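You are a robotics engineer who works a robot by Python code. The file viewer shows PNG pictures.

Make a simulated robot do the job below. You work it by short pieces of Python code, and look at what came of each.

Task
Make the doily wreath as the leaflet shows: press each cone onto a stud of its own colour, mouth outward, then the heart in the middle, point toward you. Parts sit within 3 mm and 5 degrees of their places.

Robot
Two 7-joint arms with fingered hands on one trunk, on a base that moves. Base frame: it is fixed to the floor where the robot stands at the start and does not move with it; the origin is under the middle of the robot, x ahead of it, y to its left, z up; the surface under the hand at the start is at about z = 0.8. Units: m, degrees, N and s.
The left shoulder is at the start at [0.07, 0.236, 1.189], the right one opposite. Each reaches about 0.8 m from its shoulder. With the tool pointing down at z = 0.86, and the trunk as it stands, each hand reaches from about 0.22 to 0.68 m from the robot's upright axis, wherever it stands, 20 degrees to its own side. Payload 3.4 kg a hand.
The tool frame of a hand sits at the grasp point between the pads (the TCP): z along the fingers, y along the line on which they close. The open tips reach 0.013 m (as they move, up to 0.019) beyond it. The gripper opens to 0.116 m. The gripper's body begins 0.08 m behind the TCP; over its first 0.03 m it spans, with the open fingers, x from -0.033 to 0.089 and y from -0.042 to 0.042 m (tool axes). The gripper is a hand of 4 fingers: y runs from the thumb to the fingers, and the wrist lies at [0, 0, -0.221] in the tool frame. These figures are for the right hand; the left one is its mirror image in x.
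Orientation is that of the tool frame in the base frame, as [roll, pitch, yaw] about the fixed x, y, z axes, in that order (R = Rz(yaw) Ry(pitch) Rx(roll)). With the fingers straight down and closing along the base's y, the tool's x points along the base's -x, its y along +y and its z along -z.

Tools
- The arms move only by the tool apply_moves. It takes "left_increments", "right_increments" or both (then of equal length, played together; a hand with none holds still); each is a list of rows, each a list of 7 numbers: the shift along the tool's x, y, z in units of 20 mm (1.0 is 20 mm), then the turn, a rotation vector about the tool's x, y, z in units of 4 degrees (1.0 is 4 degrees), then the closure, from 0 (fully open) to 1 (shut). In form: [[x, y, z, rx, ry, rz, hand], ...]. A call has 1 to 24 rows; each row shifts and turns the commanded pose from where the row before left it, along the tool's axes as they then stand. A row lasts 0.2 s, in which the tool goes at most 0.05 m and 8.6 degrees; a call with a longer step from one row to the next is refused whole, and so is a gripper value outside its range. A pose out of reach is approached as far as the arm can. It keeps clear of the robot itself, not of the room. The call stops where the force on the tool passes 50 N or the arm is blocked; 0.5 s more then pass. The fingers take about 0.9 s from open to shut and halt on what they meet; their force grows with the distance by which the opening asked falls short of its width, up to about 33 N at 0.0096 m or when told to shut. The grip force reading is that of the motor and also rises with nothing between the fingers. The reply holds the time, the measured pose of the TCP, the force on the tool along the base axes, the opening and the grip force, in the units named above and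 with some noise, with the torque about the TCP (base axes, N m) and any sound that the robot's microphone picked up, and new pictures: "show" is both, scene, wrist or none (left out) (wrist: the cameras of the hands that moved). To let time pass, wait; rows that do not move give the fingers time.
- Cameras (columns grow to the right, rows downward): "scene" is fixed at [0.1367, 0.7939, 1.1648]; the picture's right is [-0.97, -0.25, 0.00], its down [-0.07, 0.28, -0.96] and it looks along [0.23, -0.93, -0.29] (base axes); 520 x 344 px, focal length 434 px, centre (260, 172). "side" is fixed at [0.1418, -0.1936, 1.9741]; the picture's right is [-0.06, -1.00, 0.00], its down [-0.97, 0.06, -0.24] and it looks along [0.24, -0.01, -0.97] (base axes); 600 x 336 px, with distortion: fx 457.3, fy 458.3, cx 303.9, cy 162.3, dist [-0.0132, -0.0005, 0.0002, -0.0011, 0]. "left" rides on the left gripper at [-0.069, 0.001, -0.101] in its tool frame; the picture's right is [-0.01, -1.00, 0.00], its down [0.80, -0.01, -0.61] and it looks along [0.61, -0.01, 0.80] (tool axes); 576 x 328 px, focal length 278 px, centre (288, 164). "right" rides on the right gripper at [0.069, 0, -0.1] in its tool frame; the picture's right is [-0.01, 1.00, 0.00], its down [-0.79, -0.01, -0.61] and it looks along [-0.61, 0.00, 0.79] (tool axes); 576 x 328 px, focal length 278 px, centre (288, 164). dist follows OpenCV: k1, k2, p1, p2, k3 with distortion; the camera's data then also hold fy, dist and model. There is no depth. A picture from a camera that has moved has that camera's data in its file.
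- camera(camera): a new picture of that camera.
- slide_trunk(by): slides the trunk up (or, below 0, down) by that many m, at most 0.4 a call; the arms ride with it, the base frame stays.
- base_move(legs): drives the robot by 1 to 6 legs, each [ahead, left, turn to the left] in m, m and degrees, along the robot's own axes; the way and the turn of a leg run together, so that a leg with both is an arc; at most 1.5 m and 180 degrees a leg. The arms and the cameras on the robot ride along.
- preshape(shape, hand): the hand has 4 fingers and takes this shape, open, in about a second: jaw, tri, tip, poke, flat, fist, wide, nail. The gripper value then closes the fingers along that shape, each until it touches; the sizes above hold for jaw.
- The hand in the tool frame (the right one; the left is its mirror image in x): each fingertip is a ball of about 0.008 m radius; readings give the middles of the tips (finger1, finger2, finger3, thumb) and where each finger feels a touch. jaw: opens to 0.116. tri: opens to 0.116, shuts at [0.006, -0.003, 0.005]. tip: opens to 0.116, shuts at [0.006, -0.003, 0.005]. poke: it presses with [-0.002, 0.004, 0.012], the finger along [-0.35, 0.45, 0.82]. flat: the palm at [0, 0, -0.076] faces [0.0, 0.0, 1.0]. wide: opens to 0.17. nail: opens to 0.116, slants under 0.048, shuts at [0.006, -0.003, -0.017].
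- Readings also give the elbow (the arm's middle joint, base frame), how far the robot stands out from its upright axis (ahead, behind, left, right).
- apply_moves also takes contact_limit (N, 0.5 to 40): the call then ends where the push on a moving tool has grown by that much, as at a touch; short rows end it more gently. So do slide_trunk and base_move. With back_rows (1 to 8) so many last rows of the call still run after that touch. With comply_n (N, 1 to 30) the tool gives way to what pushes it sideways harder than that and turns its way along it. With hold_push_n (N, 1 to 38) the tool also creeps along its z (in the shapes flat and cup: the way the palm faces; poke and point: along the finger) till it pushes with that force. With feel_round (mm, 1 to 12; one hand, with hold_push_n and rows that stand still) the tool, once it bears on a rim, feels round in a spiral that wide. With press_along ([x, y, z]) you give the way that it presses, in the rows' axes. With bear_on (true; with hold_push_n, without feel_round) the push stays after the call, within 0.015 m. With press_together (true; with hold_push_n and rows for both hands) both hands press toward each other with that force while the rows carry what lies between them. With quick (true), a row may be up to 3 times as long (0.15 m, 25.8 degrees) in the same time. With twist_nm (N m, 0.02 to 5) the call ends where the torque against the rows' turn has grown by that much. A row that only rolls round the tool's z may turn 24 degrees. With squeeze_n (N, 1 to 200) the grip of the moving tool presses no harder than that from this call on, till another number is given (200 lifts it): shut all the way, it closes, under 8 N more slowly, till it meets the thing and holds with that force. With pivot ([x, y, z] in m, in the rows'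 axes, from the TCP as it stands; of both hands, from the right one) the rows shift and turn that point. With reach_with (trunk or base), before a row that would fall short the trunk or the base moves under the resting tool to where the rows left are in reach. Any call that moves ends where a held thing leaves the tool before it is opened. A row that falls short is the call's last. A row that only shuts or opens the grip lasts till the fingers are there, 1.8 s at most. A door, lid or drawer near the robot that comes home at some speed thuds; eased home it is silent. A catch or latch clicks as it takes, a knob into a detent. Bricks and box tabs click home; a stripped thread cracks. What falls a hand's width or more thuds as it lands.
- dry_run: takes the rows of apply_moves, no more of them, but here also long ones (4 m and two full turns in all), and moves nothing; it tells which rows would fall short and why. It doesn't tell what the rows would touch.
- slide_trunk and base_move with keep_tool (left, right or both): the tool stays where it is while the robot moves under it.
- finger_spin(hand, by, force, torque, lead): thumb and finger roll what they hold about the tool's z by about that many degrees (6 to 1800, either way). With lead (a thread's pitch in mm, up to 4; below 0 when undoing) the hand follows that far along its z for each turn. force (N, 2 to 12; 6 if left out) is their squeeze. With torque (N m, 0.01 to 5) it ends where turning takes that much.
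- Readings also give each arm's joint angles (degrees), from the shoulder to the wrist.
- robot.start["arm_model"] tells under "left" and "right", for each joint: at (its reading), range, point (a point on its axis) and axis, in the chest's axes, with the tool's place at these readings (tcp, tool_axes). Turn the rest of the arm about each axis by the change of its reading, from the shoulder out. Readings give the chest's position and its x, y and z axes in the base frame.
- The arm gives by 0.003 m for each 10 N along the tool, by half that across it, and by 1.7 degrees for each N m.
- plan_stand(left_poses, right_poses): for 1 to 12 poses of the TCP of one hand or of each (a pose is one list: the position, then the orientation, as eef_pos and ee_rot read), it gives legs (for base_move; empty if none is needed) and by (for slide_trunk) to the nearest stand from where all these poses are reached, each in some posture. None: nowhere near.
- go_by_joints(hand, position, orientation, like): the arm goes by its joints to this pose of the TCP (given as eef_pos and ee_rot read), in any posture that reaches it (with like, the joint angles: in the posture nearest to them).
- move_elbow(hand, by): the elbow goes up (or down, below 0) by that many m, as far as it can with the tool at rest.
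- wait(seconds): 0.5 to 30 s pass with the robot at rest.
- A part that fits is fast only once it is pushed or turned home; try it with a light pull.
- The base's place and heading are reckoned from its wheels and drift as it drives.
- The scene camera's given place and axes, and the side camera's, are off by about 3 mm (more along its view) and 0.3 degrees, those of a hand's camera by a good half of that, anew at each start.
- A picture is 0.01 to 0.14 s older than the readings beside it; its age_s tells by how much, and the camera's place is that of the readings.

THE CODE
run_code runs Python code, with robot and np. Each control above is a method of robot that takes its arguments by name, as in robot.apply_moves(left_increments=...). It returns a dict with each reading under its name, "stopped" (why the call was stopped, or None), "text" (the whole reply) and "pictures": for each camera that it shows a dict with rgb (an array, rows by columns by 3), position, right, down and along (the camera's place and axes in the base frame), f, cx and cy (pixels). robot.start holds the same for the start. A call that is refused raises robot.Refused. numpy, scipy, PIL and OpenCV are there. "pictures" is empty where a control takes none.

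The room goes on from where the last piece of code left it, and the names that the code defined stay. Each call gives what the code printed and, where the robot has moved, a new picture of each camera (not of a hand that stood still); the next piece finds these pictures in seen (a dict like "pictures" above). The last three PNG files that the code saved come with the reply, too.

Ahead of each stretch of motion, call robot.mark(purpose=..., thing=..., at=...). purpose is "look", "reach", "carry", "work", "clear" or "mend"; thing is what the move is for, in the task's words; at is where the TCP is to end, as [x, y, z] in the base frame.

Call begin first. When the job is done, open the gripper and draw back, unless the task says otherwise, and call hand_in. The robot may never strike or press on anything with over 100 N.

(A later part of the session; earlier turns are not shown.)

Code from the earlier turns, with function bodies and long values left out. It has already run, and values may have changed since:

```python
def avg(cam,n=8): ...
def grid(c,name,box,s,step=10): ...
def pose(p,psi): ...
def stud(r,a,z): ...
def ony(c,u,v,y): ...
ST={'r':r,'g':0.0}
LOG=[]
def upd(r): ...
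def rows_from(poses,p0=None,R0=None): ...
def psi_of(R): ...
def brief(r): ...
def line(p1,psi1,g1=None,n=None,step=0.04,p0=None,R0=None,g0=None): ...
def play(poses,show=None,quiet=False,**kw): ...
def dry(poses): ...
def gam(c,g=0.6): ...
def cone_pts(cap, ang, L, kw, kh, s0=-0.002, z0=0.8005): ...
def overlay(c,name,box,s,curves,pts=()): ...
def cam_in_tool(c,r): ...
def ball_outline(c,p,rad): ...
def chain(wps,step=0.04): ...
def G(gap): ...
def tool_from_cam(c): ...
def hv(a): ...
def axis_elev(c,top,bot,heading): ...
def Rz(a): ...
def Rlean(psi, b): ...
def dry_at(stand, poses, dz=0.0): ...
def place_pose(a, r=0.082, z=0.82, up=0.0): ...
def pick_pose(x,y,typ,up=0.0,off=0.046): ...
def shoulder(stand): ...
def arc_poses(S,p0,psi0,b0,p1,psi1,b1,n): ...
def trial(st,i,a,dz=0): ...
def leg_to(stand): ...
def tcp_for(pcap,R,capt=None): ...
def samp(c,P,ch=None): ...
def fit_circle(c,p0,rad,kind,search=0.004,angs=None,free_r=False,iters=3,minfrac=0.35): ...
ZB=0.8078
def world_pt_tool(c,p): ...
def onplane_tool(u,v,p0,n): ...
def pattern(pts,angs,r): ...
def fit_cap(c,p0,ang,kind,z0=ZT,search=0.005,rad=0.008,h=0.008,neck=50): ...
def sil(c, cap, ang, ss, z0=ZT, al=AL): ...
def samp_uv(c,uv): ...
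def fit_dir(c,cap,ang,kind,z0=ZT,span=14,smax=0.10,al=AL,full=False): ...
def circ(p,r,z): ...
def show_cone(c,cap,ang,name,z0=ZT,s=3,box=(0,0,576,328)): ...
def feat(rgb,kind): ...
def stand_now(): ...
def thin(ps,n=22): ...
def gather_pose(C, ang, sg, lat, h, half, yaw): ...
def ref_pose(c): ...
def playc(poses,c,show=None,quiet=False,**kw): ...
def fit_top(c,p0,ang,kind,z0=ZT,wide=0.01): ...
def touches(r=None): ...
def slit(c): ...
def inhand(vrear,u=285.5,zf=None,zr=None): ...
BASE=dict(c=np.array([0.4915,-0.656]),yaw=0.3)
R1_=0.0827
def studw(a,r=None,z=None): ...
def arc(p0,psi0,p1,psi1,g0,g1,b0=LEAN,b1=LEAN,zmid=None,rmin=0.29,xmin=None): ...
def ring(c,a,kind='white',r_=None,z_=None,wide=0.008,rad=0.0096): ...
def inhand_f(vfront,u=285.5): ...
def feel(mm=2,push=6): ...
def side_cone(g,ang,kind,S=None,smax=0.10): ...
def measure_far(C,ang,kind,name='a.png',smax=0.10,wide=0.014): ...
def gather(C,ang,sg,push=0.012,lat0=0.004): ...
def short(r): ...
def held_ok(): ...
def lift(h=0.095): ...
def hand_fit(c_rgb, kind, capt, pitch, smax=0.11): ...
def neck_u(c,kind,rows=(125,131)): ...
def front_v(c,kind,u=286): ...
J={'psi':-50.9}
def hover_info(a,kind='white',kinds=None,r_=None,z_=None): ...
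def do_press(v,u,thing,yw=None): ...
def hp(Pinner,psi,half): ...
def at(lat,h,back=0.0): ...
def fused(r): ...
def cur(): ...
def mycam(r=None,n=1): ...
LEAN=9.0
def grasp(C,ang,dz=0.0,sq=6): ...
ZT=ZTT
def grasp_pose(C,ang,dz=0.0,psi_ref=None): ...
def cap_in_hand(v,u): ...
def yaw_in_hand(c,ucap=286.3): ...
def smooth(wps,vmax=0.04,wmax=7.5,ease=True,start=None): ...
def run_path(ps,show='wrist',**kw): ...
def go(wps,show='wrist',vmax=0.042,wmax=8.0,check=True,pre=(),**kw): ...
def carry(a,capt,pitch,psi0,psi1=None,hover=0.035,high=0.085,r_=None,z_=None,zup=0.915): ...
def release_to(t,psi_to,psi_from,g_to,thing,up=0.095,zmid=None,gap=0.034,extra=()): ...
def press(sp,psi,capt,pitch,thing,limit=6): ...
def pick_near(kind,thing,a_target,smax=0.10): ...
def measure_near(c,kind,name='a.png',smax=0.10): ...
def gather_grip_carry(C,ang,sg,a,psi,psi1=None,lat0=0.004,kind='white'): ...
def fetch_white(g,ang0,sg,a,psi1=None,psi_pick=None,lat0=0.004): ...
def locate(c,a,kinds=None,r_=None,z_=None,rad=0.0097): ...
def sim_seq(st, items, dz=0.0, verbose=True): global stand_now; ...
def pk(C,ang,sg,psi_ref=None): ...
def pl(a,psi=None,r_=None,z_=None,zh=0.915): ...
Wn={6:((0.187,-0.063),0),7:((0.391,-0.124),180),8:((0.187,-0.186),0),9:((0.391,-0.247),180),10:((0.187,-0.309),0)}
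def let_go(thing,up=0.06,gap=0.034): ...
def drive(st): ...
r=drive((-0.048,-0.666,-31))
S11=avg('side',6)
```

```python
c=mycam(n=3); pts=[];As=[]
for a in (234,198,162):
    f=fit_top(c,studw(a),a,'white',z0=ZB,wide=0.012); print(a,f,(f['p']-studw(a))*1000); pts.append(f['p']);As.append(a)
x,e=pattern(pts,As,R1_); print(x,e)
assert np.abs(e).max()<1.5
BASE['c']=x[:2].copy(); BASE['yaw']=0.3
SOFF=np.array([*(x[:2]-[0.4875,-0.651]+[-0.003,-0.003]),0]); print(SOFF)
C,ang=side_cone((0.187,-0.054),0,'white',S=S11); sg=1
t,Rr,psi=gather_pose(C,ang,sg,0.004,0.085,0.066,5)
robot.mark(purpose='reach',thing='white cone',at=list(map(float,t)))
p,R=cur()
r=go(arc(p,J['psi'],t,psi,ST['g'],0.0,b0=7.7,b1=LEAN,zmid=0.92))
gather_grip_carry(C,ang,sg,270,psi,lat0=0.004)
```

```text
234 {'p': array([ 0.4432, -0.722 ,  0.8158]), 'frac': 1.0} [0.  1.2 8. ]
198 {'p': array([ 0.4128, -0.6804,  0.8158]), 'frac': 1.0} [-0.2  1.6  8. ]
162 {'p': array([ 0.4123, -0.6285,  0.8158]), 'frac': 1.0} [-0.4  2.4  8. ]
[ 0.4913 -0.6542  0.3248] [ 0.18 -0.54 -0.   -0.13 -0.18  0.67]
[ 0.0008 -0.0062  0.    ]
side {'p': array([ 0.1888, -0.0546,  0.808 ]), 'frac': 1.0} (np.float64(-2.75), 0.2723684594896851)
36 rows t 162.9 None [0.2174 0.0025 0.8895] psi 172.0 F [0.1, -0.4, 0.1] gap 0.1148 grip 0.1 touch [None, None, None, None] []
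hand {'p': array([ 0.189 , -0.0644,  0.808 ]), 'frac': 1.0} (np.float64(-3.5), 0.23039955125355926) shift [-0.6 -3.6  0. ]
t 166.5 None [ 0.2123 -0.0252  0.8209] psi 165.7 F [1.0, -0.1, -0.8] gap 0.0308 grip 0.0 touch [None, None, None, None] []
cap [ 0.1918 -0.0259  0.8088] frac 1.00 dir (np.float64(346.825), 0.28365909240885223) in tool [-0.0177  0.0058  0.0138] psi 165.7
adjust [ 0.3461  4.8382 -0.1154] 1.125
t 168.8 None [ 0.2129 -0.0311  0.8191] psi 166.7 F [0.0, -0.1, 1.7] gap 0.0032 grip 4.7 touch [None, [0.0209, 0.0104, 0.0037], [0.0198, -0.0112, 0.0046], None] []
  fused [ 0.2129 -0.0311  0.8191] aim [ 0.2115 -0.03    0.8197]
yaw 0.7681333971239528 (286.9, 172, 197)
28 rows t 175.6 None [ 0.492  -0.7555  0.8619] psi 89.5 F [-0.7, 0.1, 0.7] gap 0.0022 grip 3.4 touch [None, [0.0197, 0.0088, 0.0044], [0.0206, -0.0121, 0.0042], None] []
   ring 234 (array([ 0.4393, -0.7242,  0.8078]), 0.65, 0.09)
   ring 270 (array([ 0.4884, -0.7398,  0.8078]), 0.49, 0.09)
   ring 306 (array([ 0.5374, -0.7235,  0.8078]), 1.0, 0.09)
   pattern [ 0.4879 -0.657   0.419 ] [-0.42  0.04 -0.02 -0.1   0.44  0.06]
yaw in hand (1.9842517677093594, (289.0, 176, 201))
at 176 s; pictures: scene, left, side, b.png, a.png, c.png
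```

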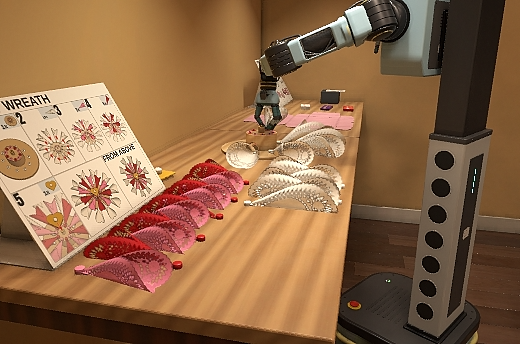

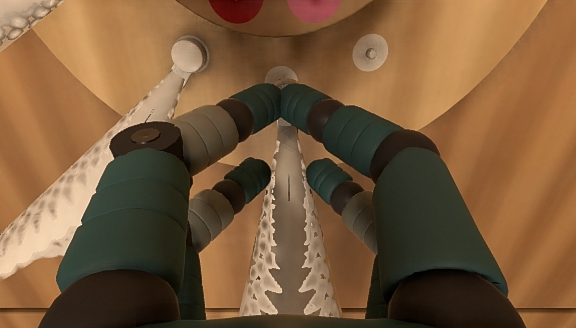

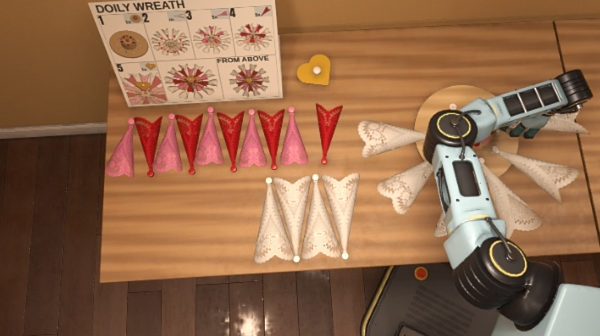

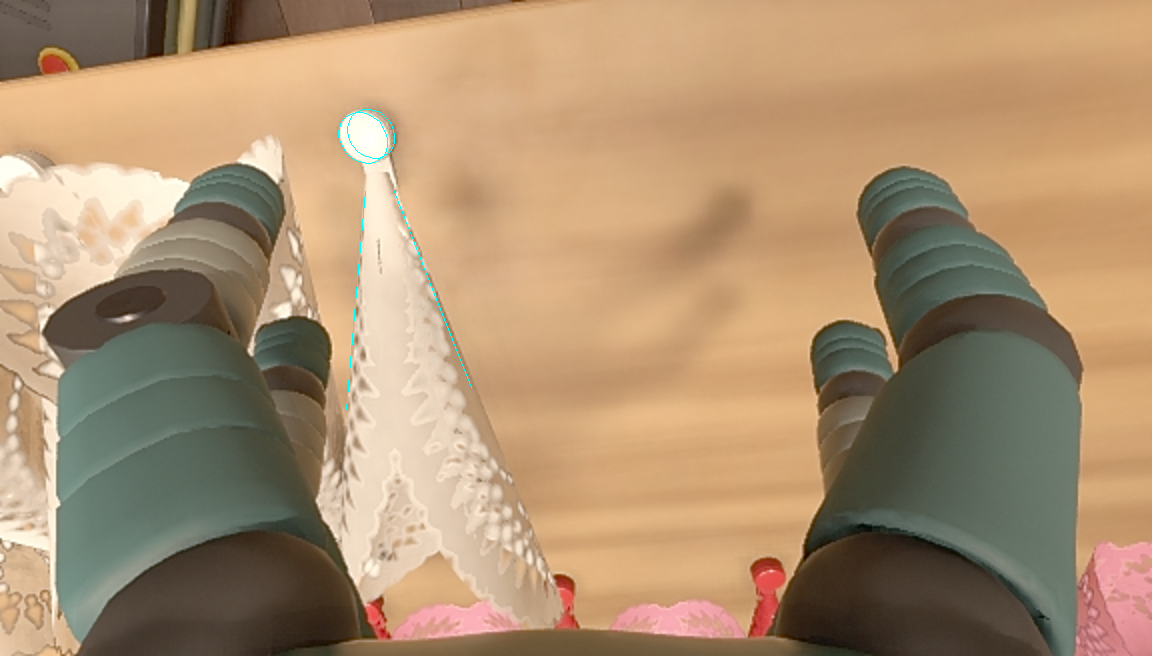

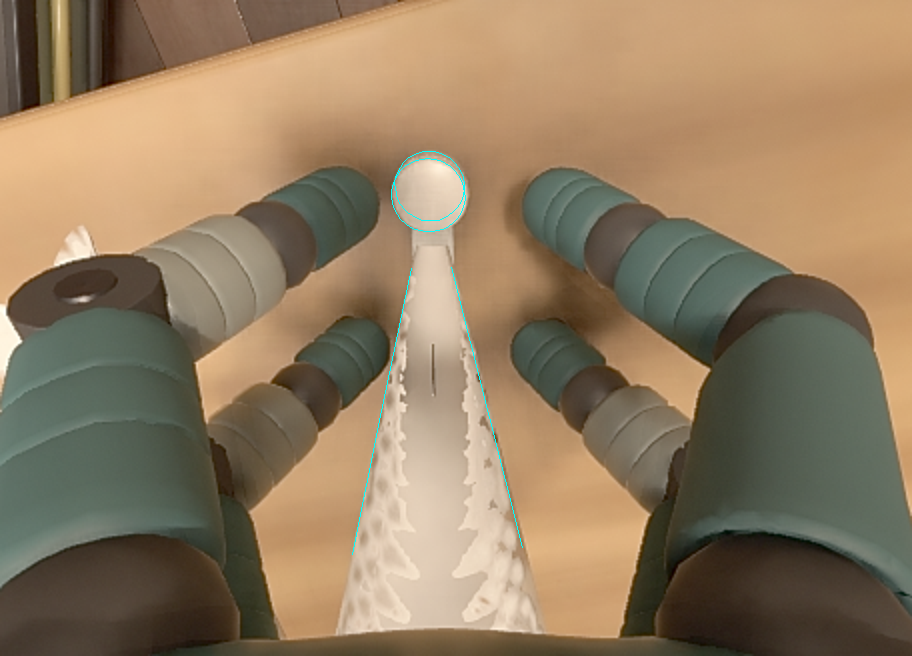

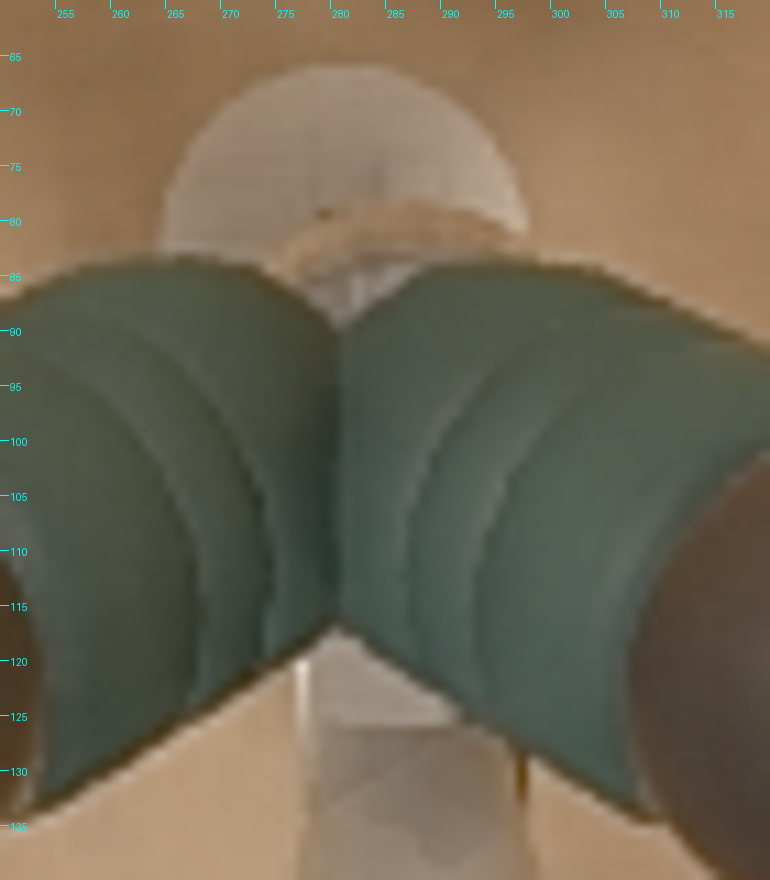

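```python
def carry(a,capt,pitch,psi0,psi1=None,hover=0.035,high=0.085,r_=None,z_=None,zup=0.915,rmin=None):
    psi1=a-180+BASE['yaw'] if psi1 is None else psi1; Rp=Rlean(psi1,pitch); sp=studw(a,r_,z_)
    top=tcp_for(sp+[0,0,high],Rp,capt); p,R=cur(); pre=[]; w0=[]
    if p[2]<0.83: pre=[(p+[0,0,h],R,1.0) for h in (0.003,0.009,0.02)]
    if p[2]<zup-0.02:
        w0=[(np.array([p[0],p[1],zup-0.025]),R,1.0)]; p=np.array([p[0],p[1],zup])
    for rm in ([0.29,0.34,0.39,0.44] if rmin is None else [rmin]):
        wps=w0+arc(p,psi0,top,psi1,1.0,1.0,b0=LEAN,b1=pitch,rmin=rm)+[(tcp_for(sp+[0,0,hover],Rp,capt),Rp,1.0)]
        ps=pre+smooth(wps,vmax=0.042,wmax=8.0,start=pre[-1] if pre else None)
        t=dry(thin(ps,22)+[(tcp_for(sp+[0,0,h],Rp,capt),Rp,1.0) for h in (0.015,-0.002)])
        if 'every row' in t: break
        print('DRY',rm,t[:260])
    else: raise RuntimeError('out of reach')
    return go(wps,pre=pre,check=False)
do_press(78.0,287.4,'white cone')
BASE['c']=(BASE['c']+J['x'][:2])/2; SOFF=np.array([0.0,-0.009,0])
fetch_white((0.391,-0.116),180,-1,54,lat0=0.002)
```

```text
capt [-0.0151  0.0001  0.0212] 7.7 yaw 1.3650928309533126
t 178.7 stopped in row 11 (left hand): the force on the tool changed by as much as was asked; the commanded pose now lies on the row's line, as far along as the tool got [ 0.4894 -0.757   0.8286] psi 89.0 F [1.8, 1.7, 2.6] gap 0.0025 grip 6.0 touch [None, [0.0197, 0.0085, 0.0032], [0.0198, -0.011, 0.0036], None] ['heard: snap']
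   cap-stud mm [1.2876 0.5676 2.3976]
side {'p': array([ 0.3902, -0.117 ,  0.808 ]), 'frac': 1.0} (np.float64(181.5), 0.2818837049930275)
21 rows t 186.4 None [ 0.3635 -0.0608  0.8926] psi 6.6 F [-0.5, 0.2, 0.4] gap 0.1149 grip 0.0 touch [None, None, None, None] []
hand {'p': array([ 0.3916, -0.126 ,  0.808 ]), 'frac': 1.0} (np.float64(182.625), 0.24807436205080058) shift [1.4 0.  0. ]
t 189.9 None [ 0.3681 -0.0876  0.821 ] psi 13.6 F [0.4, 0.0, 0.6] gap 0.0329 grip 0.0 touch [None, None, None, None] []
cap [ 0.3881 -0.0911  0.8088] frac 1.00 dir (np.float64(191.6), 0.2541086362877685) in tool [-0.0166 -0.0081  0.0149] psi 13.6
adjust [ 1.5905 -7.8836  1.1561] -2.0
t 192.8 stopped in row 4 (left hand): the held thing left the tool; the commanded pose is now the measured one [ 0.3678 -0.0952  0.8199] psi 11.5 F [-0.3, -0.6, 1.3] gap 0.0063 grip 5.4 touch [None, [0.02, 0.0115, 0.004], [0.0202, -0.0098, 0.0036], None] []
  fused [ 0.3678 -0.0952  0.8199] aim [ 0.3686 -0.0956  0.8197]
yaw -0.4245574014663541 (284.9, 170, 197)
t 194.2 stopped in row 4 (left hand): the held thing left the tool; the commanded pose is now the measured one [ 0.3673 -0.0955  0.8253] psi 11.5 F [0.3, 0.2, -0.3] gap 0.0069 grip 6.1 touch [None, [0.0197, 0.0109, 0.0045], [0.0199, -0.0094, 0.0043], None] []
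24 rows t 199.7 None [ 0.5475 -0.5747  0.8605] psi -125.2 F [0.9, 0.0, -0.1] gap 0.0069 grip 5.5 touch [None, [0.0201, 0.0114, 0.0029], [0.0202, -0.0098, 0.0045], None] []
   ring 18 (array([ 0.5665, -0.6351,  0.8078]), 1.0, 0.06)
   ring 54 (array([ 0.536 , -0.5938,  0.8078]), 0.76, 0.1)
   ring 90 (array([ 0.4869, -0.5783,  0.8078]), 0.68, 0.11)
   pattern [ 0.4879 -0.6612  0.5094] [ 0.18 -0.16  0.05  0.04 -0.23  0.13]
yaw in hand (-0.4977762340927976, (284.7, 171, 197))
at 200 s; pictures: scene, left, side, b.png, a.png, c.png
```

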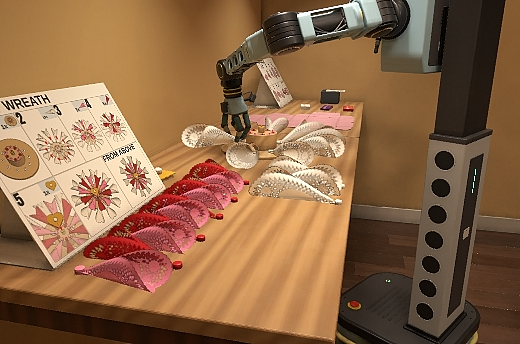

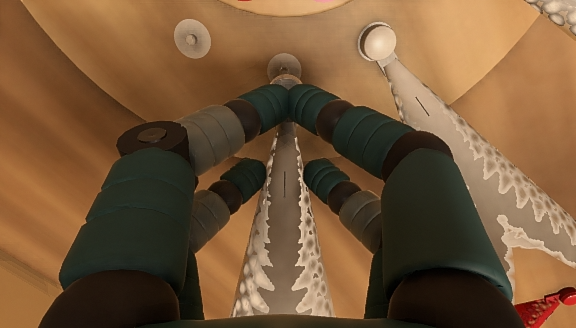

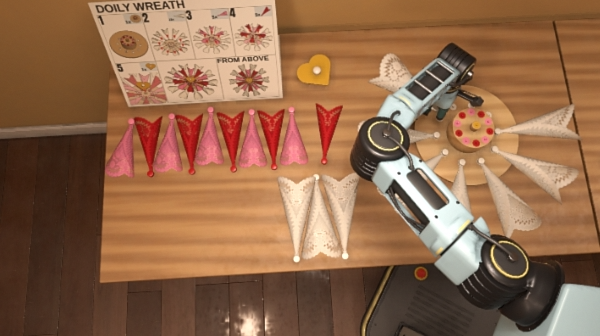

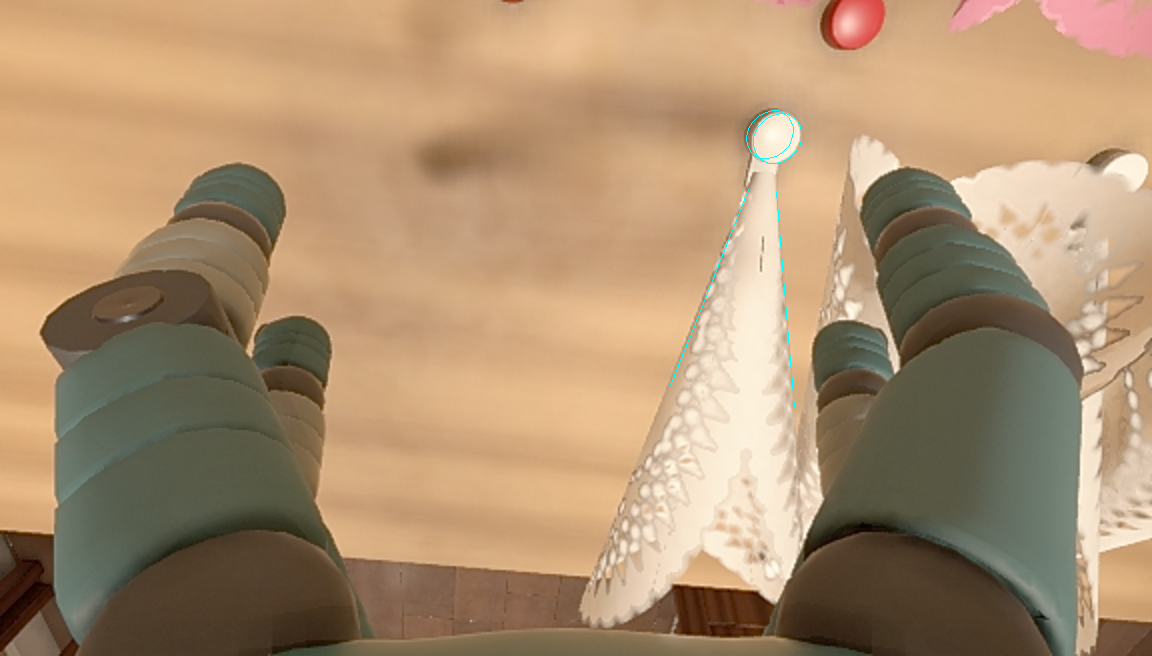

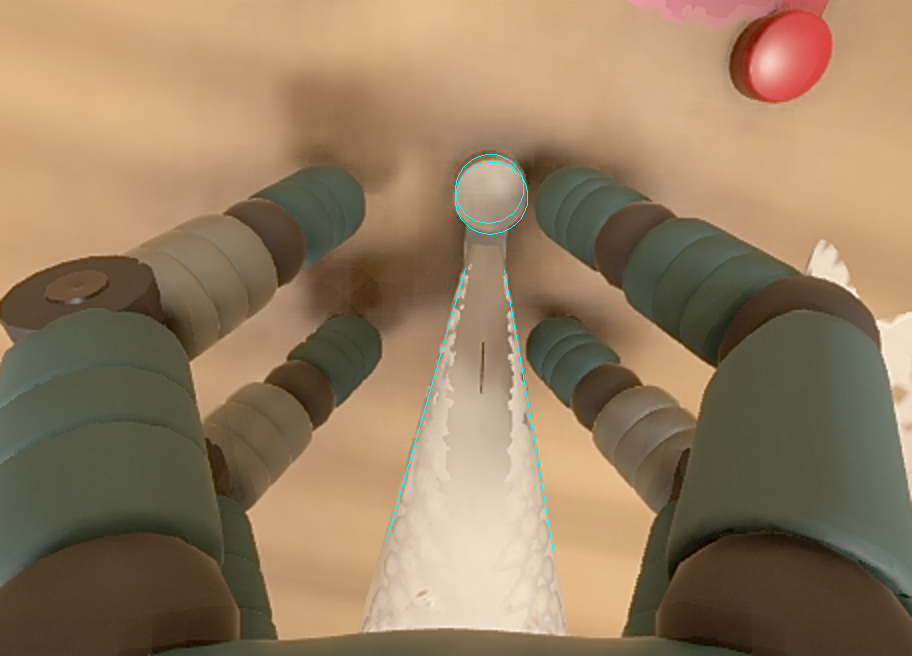

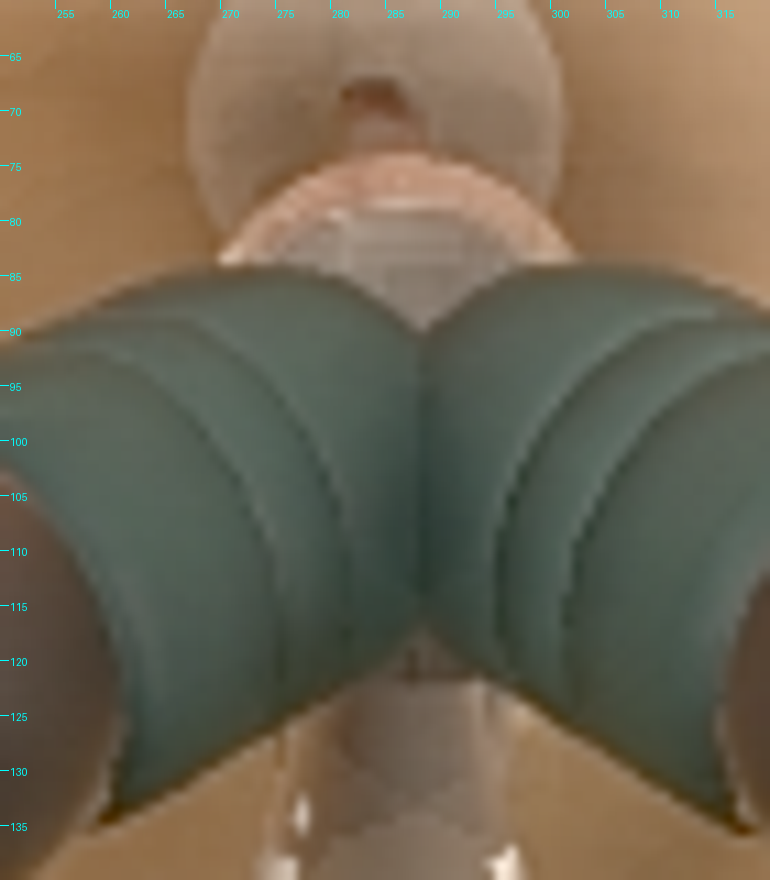

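```python
do_press(73.6,286.1,'white cone')
BASE['c']=(BASE['c']+J['x'][:2])/2
fetch_white((0.187,-0.177),0,1,306,lat0=0.003)
```

```text
capt [-0.0168  0.0006  0.0219] 7.7 yaw -0.3851123794827322
t 203.0 None [ 0.5471 -0.5773  0.8286] psi -125.3 F [-1.2, -0.6, 2.9] gap 0.007 grip 5.8 touch [None, [0.0209, 0.0106, 0.0041], [0.0199, -0.0092, 0.0039], None] ['heard: snap']
   cap-stud mm [0.3965 0.1252 1.2174]
side {'p': array([ 0.1862, -0.1784,  0.808 ]), 'frac': 1.0} (np.float64(-2.625), 0.25578176628313404)
40 rows t 214.1 None [ 0.2116 -0.126   0.8932] psi 172.2 F [0.6, 0.1, 0.4] gap 0.1144 grip 0.1 touch [None, None, None, None] []
hand {'p': array([ 0.187 , -0.1884,  0.808 ]), 'frac': 1.0} (np.float64(-3.75), 0.23383028428824212) shift [ 0.8 -1.   0. ]
t 217.6 None [ 0.2127 -0.1494  0.8191] psi 165.7 F [0.2, -0.9, 0.1] gap 0.0324 grip 0.1 touch [None, None, None, None] []
cap [ 0.1918 -0.1489  0.8088] frac 1.00 dir (np.float64(346.325), 0.3069521837590151) in tool [-0.0185  0.0047  0.0134] psi 165.7
adjust [-0.4711  3.9143 -0.5748] 0.625
t 219.7 None [ 0.2128 -0.1522  0.8205] psi 166.2 F [0.2, 0.1, -0.1] gap 0.005 grip 6.4 touch [None, [0.0202, 0.0113, 0.0045], [0.0207, -0.0089, 0.0039], None] []
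  fused [ 0.2128 -0.1522  0.8206] aim [ 0.2114 -0.1531  0.8197]
yaw -1.4662384752250317 (283.0, 172, 198)
25 rows t 226.5 None [ 0.5476 -0.74    0.861 ] psi 127.7 F [-0.5, -0.2, 0.5] gap 0.0047 grip 6.1 touch [None, [0.0202, 0.0112, 0.0038], [0.0208, -0.009, 0.0046], None] []
   ring 270 (array([ 0.4871, -0.7383,  0.8078]), 0.71, 0.11)
   ring 306 (array([ 0.5359, -0.7221,  0.8078]), 0.75, 0.1)
   ring 342 (array([ 0.566 , -0.6804,  0.8078]), 1.0, 0.1)
   pattern [ 0.487  -0.6555  0.2831] [-0.29 -0.2   0.01 -0.03  0.28  0.22]
yaw in hand (-1.2502859798572685, (283.4, 174, 201))
at 226 s; pictures: scene, left, side, b.png, a.png, c.png
```

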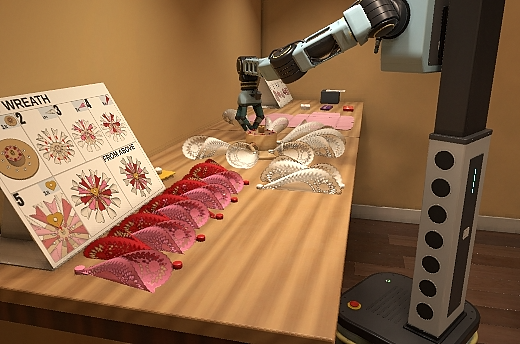

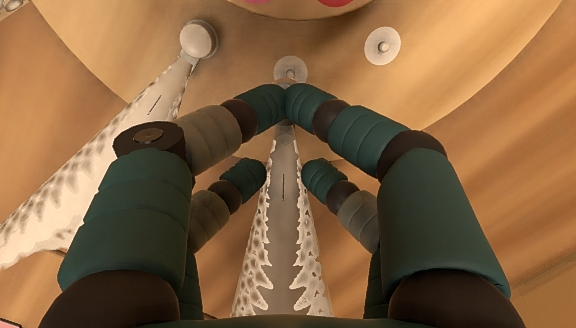

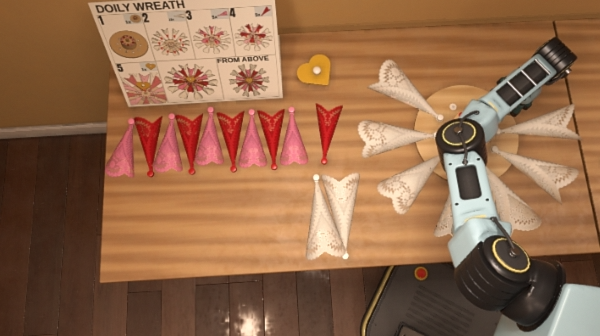

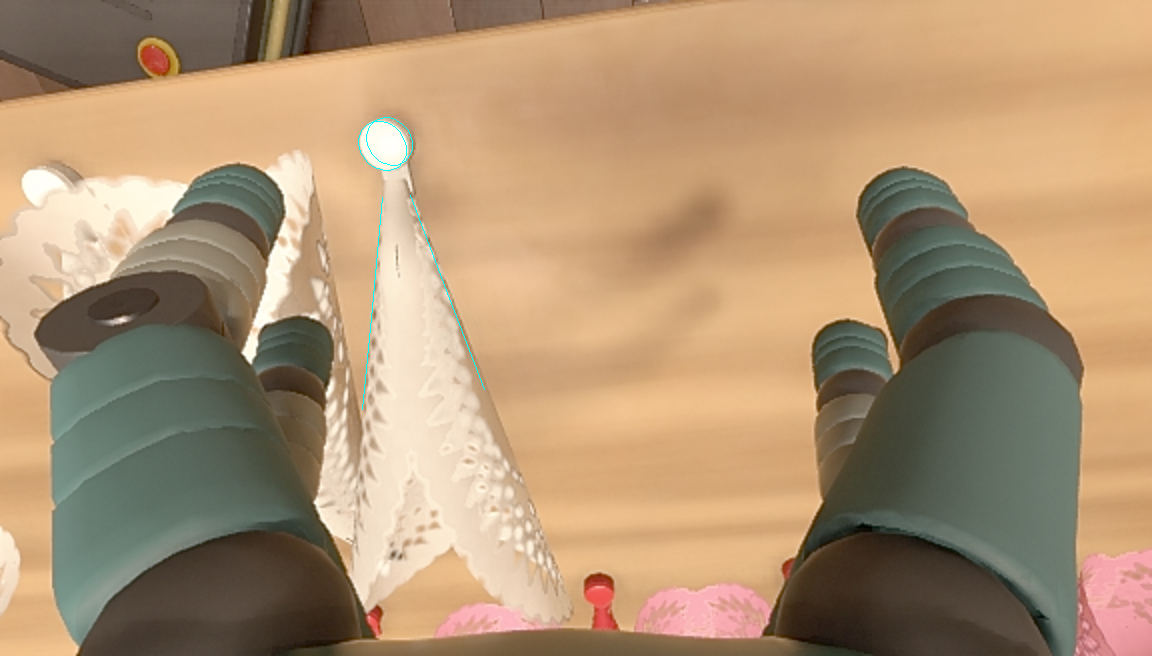

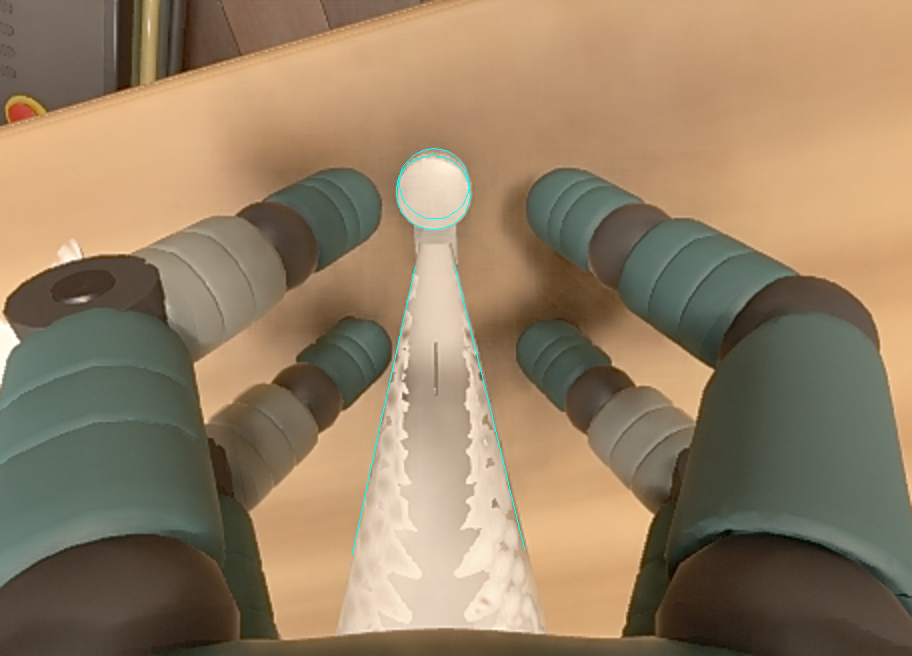

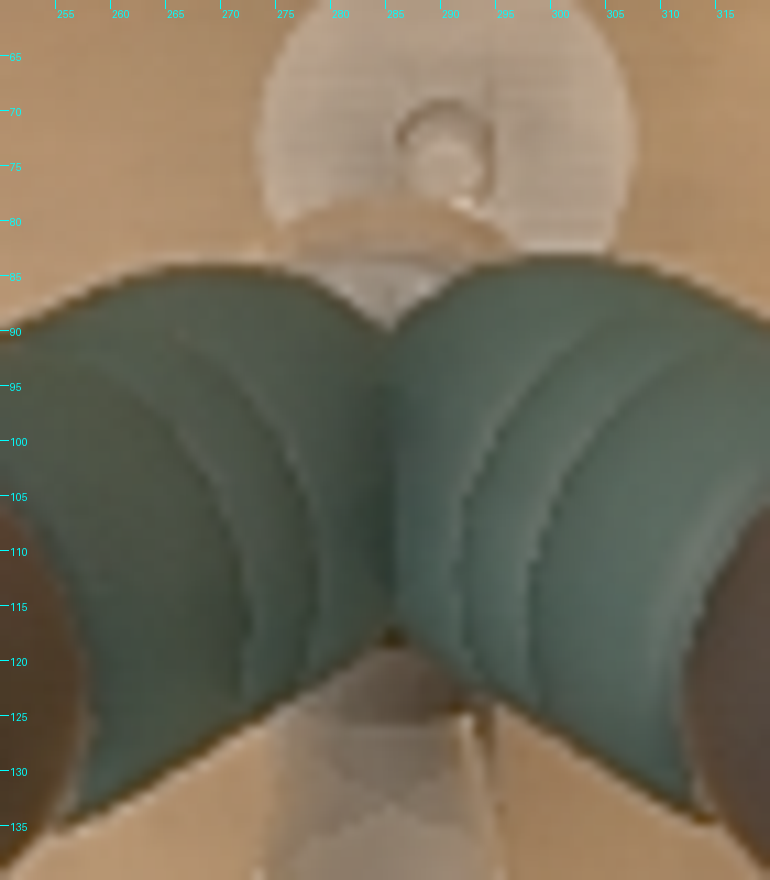

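```python
do_press(77.6,284.9,'white cone')
BASE['c']=(BASE['c']+J['x'][:2])/2
fetch_white((0.391,-0.24),182,-1,342,psi1=162,lat0=0.002)
```

```text
capt [-0.015   0.0012  0.022 ] 7.7 yaw -0.46178752859578837
t 229.2 None [ 0.5485 -0.7359  0.8283] psi 126.8 F [1.0, -2.5, 3.1] gap 0.005 grip 6.1 touch [None, [0.0197, 0.0102, 0.0036], [0.0196, -0.0093, 0.0043], None] ['heard: snap']
   cap-stud mm [ 0.937  -0.2419  0.9049]
side {'p': array([ 0.3914, -0.2408,  0.808 ]), 'frac': 1.0} (np.float64(182.125), 0.2662371091535556)
17 rows t 235.8 None [ 0.3661 -0.1852  0.8944] psi 7.3 F [0.2, 0.2, -0.4] gap 0.1157 grip 0.2 touch [None, None, None, None] []
hand {'p': array([ 0.3938, -0.2496,  0.808 ]), 'frac': 1.0} (np.float64(183.375), 0.26471008921031275) shift [2.4 0.2 0. ]
t 240.2 None [ 0.3685 -0.2105  0.8189] psi 14.3 F [-0.5, 0.3, 0.5] gap 0.0327 grip 0.0 touch [None, None, None, None] []
cap [ 0.3876 -0.2095  0.8088] frac 1.00 dir (np.float64(193.175), 0.2729236446639026) in tool [-0.0169 -0.0038  0.0131] psi 14.30000000000001
adjust [ 1.1856 -3.8015 -0.8298] -1.125
t 242.0 None [ 0.3669 -0.2159  0.8192] psi 13.3 F [0.1, -0.2, -0.4] gap 0.0056 grip 6.4 touch [None, [0.0188, 0.0116, 0.0041], [0.0209, -0.0102, 0.0034], None] []
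  fused [ 0.3669 -0.2159  0.8194] aim [ 0.3682 -0.2145  0.8197]
yaw -0.6183926751737809 (284.5, 171, 197)
t 247.8 stopped in row 11 (left hand): the held thing left the tool; the commanded pose is now the measured one [ 0.5712 -0.6629  0.9143] psi 151.9 F [-1.0, -0.5, -0.6] gap 0.0056 grip 6.0 touch [None, [0.02, 0.0108, 0.0043], [0.0196, -0.0109, 0.0037], None] []
25 rows t 249.4 None [ 0.5821 -0.6867  0.8607] psi 162.8 F [0.0, 0.4, -0.9] gap 0.0056 grip 6.0 touch [None, [0.0194, 0.0112, 0.0038], [0.0202, -0.0104, 0.004], None] []
   ring 306 (array([ 0.5364, -0.7247,  0.8078]), 0.67, 0.1)
   ring 342 (array([ 0.5662, -0.6828,  0.8078]), 0.54, 0.08)
   ring 378 (array([ 0.5658, -0.6313,  0.8078]), 1.0, 0.1)
   pattern [ 0.4873 -0.6579  0.4896] [-0.1  -0.3   0.01 -0.02  0.09  0.33]
yaw in hand (-1.1617868439324481, (283.6, 173, 200))
at 249 s; pictures: scene, left, side, b.png, a.png, c.png
```

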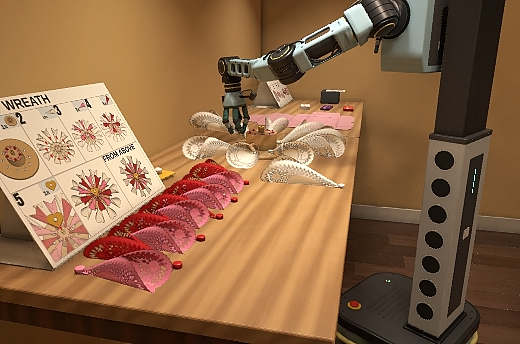

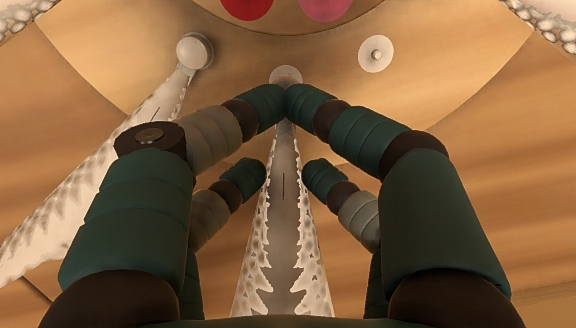

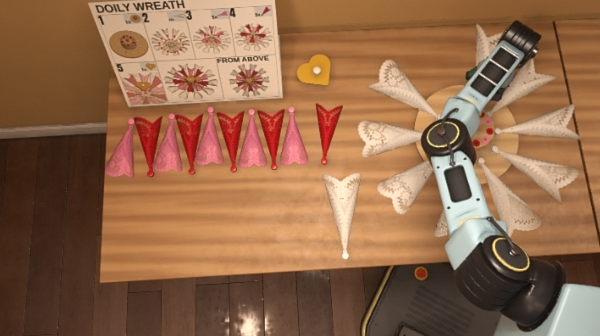

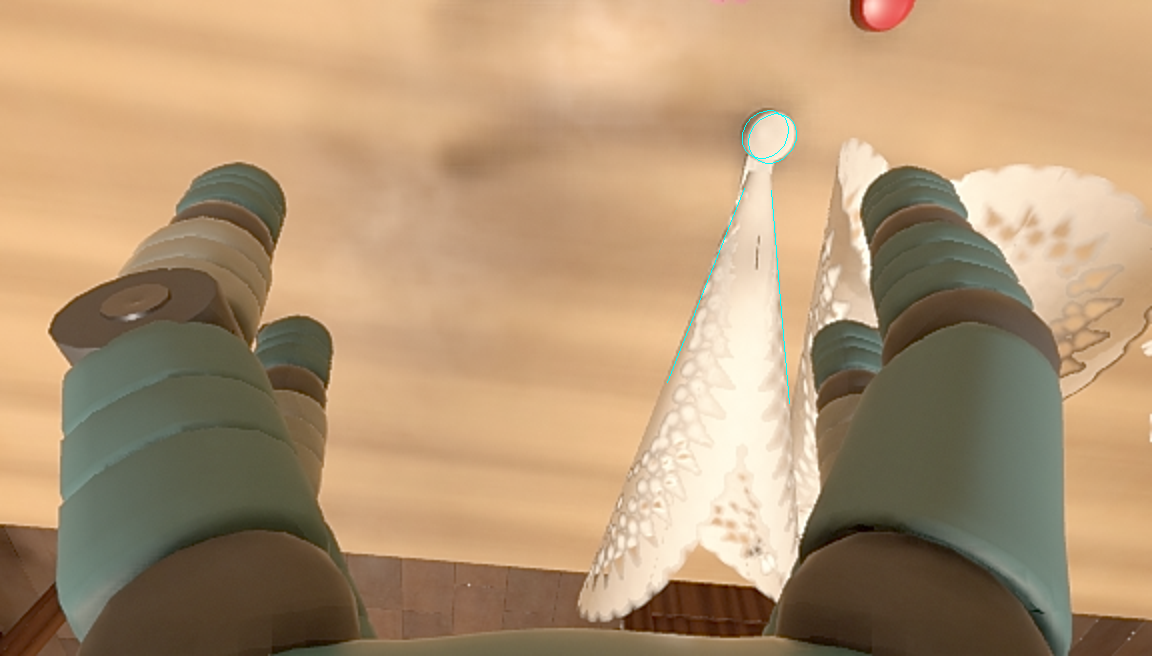

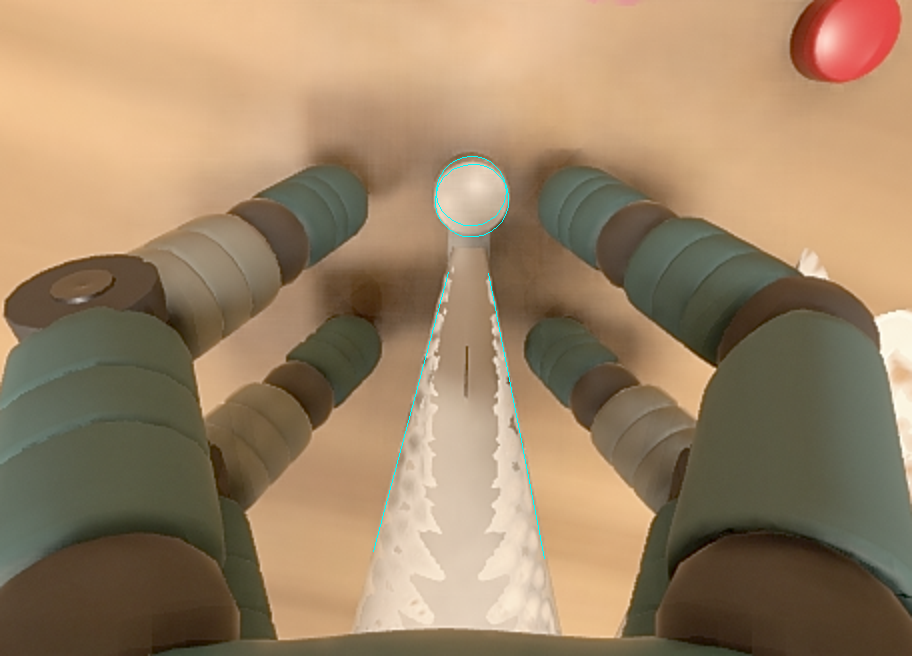

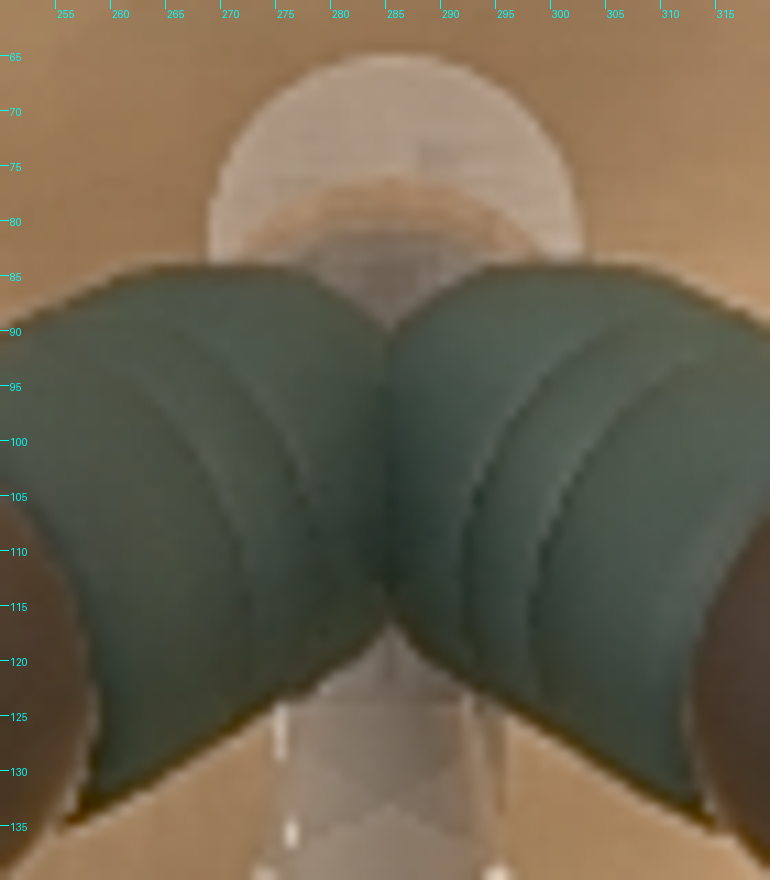

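```python
do_press(75.6,285.4,'white cone')
BASE['c']=(BASE['c']+J['x'][:2])/2
def direct_grip(C,ang,kind,psi,target,smax=0.10,dz=0.0):
    C,ang,fr,sc=measure_far(C,ang,kind,name='b.png',smax=smax); assert fr>0.75 and sc>0.1
    t,R,p2=grasp_pose(C,ang,dz); psi=p2+360*round((psi-p2)/360); g=ST['g']; h0=cur()[0][2]-t[2]
    ps=[(t+[0,0,h],R,g) for h in (0.045,0.028,0.014,0.005) if h<h0-0.005]+[(t,R,g),(t,R,1.0),(t,R,1.0)]
    r=play(ps,squeeze_n=6,show='wrist',quiet=True); short(r); print('  fused',cur()[0],'aim',t)
    assert held_ok(); J['hz']=(cur()[0][2]+t[2])/2-ZT
    robot.mark(purpose='carry',thing=kind+' cone',at=list(map(float,target)))
    return psi
C,ang=side_cone((0.187,-0.30),0,'white')
t,Rg,psi=grasp_pose(C,ang,psi_ref=180); 
release_to(t+[0,0,0.085],psi,J['psi'],G(0.034),('white cone','white cone'),zmid=0.915,extra=[(t+[0,0,0.045],Rg,G(0.034))])
psi=direct_grip(C,ang,'white',psi,studw(18))
yw,sl=yaw_in_hand(mycam(n=2)); print('yaw',yw,sl); yw=yw if abs(yw)<6 else 0
capt,pit=cap_in_hand(76.5,286.3); J['psi0']=198; J['psi']=198-yw+BASE['yaw']
carry(18,capt,pit,psi,psi1=J['psi']); hover_info(18)
```

```text
capt [-0.0161  0.001   0.0215] 7.7 yaw -0.6549026332777008
t 252.1 None [ 0.5841 -0.6876  0.8286] psi 162.8 F [-1.7, 0.5, 4.9] gap 0.0056 grip 5.9 touch [None, [0.0203, 0.0107, 0.0038], [0.0199, -0.0102, 0.0044], None] ['heard: snap']
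   cap-stud mm [-0.2384 -0.2397  1.866 ]
side {'p': array([ 0.1866, -0.3004,  0.808 ]), 'frac': 1.0} (np.float64(-1.25), 0.30469033245454336)
17 rows t 258.7 None [ 0.2035 -0.3128  0.8618] psi 178.9 F [0.0, 0.4, -0.1] gap 0.0349 grip 0.1 touch [None, None, None, None] []
hand {'p': array([ 0.1874, -0.3104,  0.808 ]), 'frac': 1.0} (np.float64(-1.25), 0.33171401966938735) shift [ 0.8 -1.   0. ]
t 262.0 None [ 0.207  -0.3096  0.82  ] psi 179.0 F [0.8, -0.5, 0.9] gap 0.0035 grip 5.3 touch [None, [0.0193, 0.01, 0.0027], [0.0202, -0.012, 0.0046], None] []
  fused [ 0.207  -0.3096  0.8201] aim [ 0.2074 -0.3103  0.8197]
yaw 0.9410472910765599 (287.3, 170, 196)
19 rows t 266.6 None [ 0.5867 -0.6261  0.8635] psi -163.0 F [-0.3, 0.2, -0.1] gap 0.0034 grip 6.2 touch [None, [0.0196, 0.0103, 0.0034], [0.0198, -0.0111, 0.0026], None] []
   ring -18 (array([ 0.5672, -0.6844,  0.8078]), 0.67, 0.11)
   ring 18 (array([ 0.5667, -0.6327,  0.8078]), 0.74, 0.13)
   ring 54 (array([ 0.536 , -0.5911,  0.8078]), 0.65, 0.12)
   pattern [ 0.4882 -0.659   0.4943] [ 0.13 -0.53  0.1   0.01 -0.23  0.52]
yaw in hand (1.2710842501102577, (287.8, 173, 193))
at 267 s; pictures: scene, left, side, b.png, c.png
```

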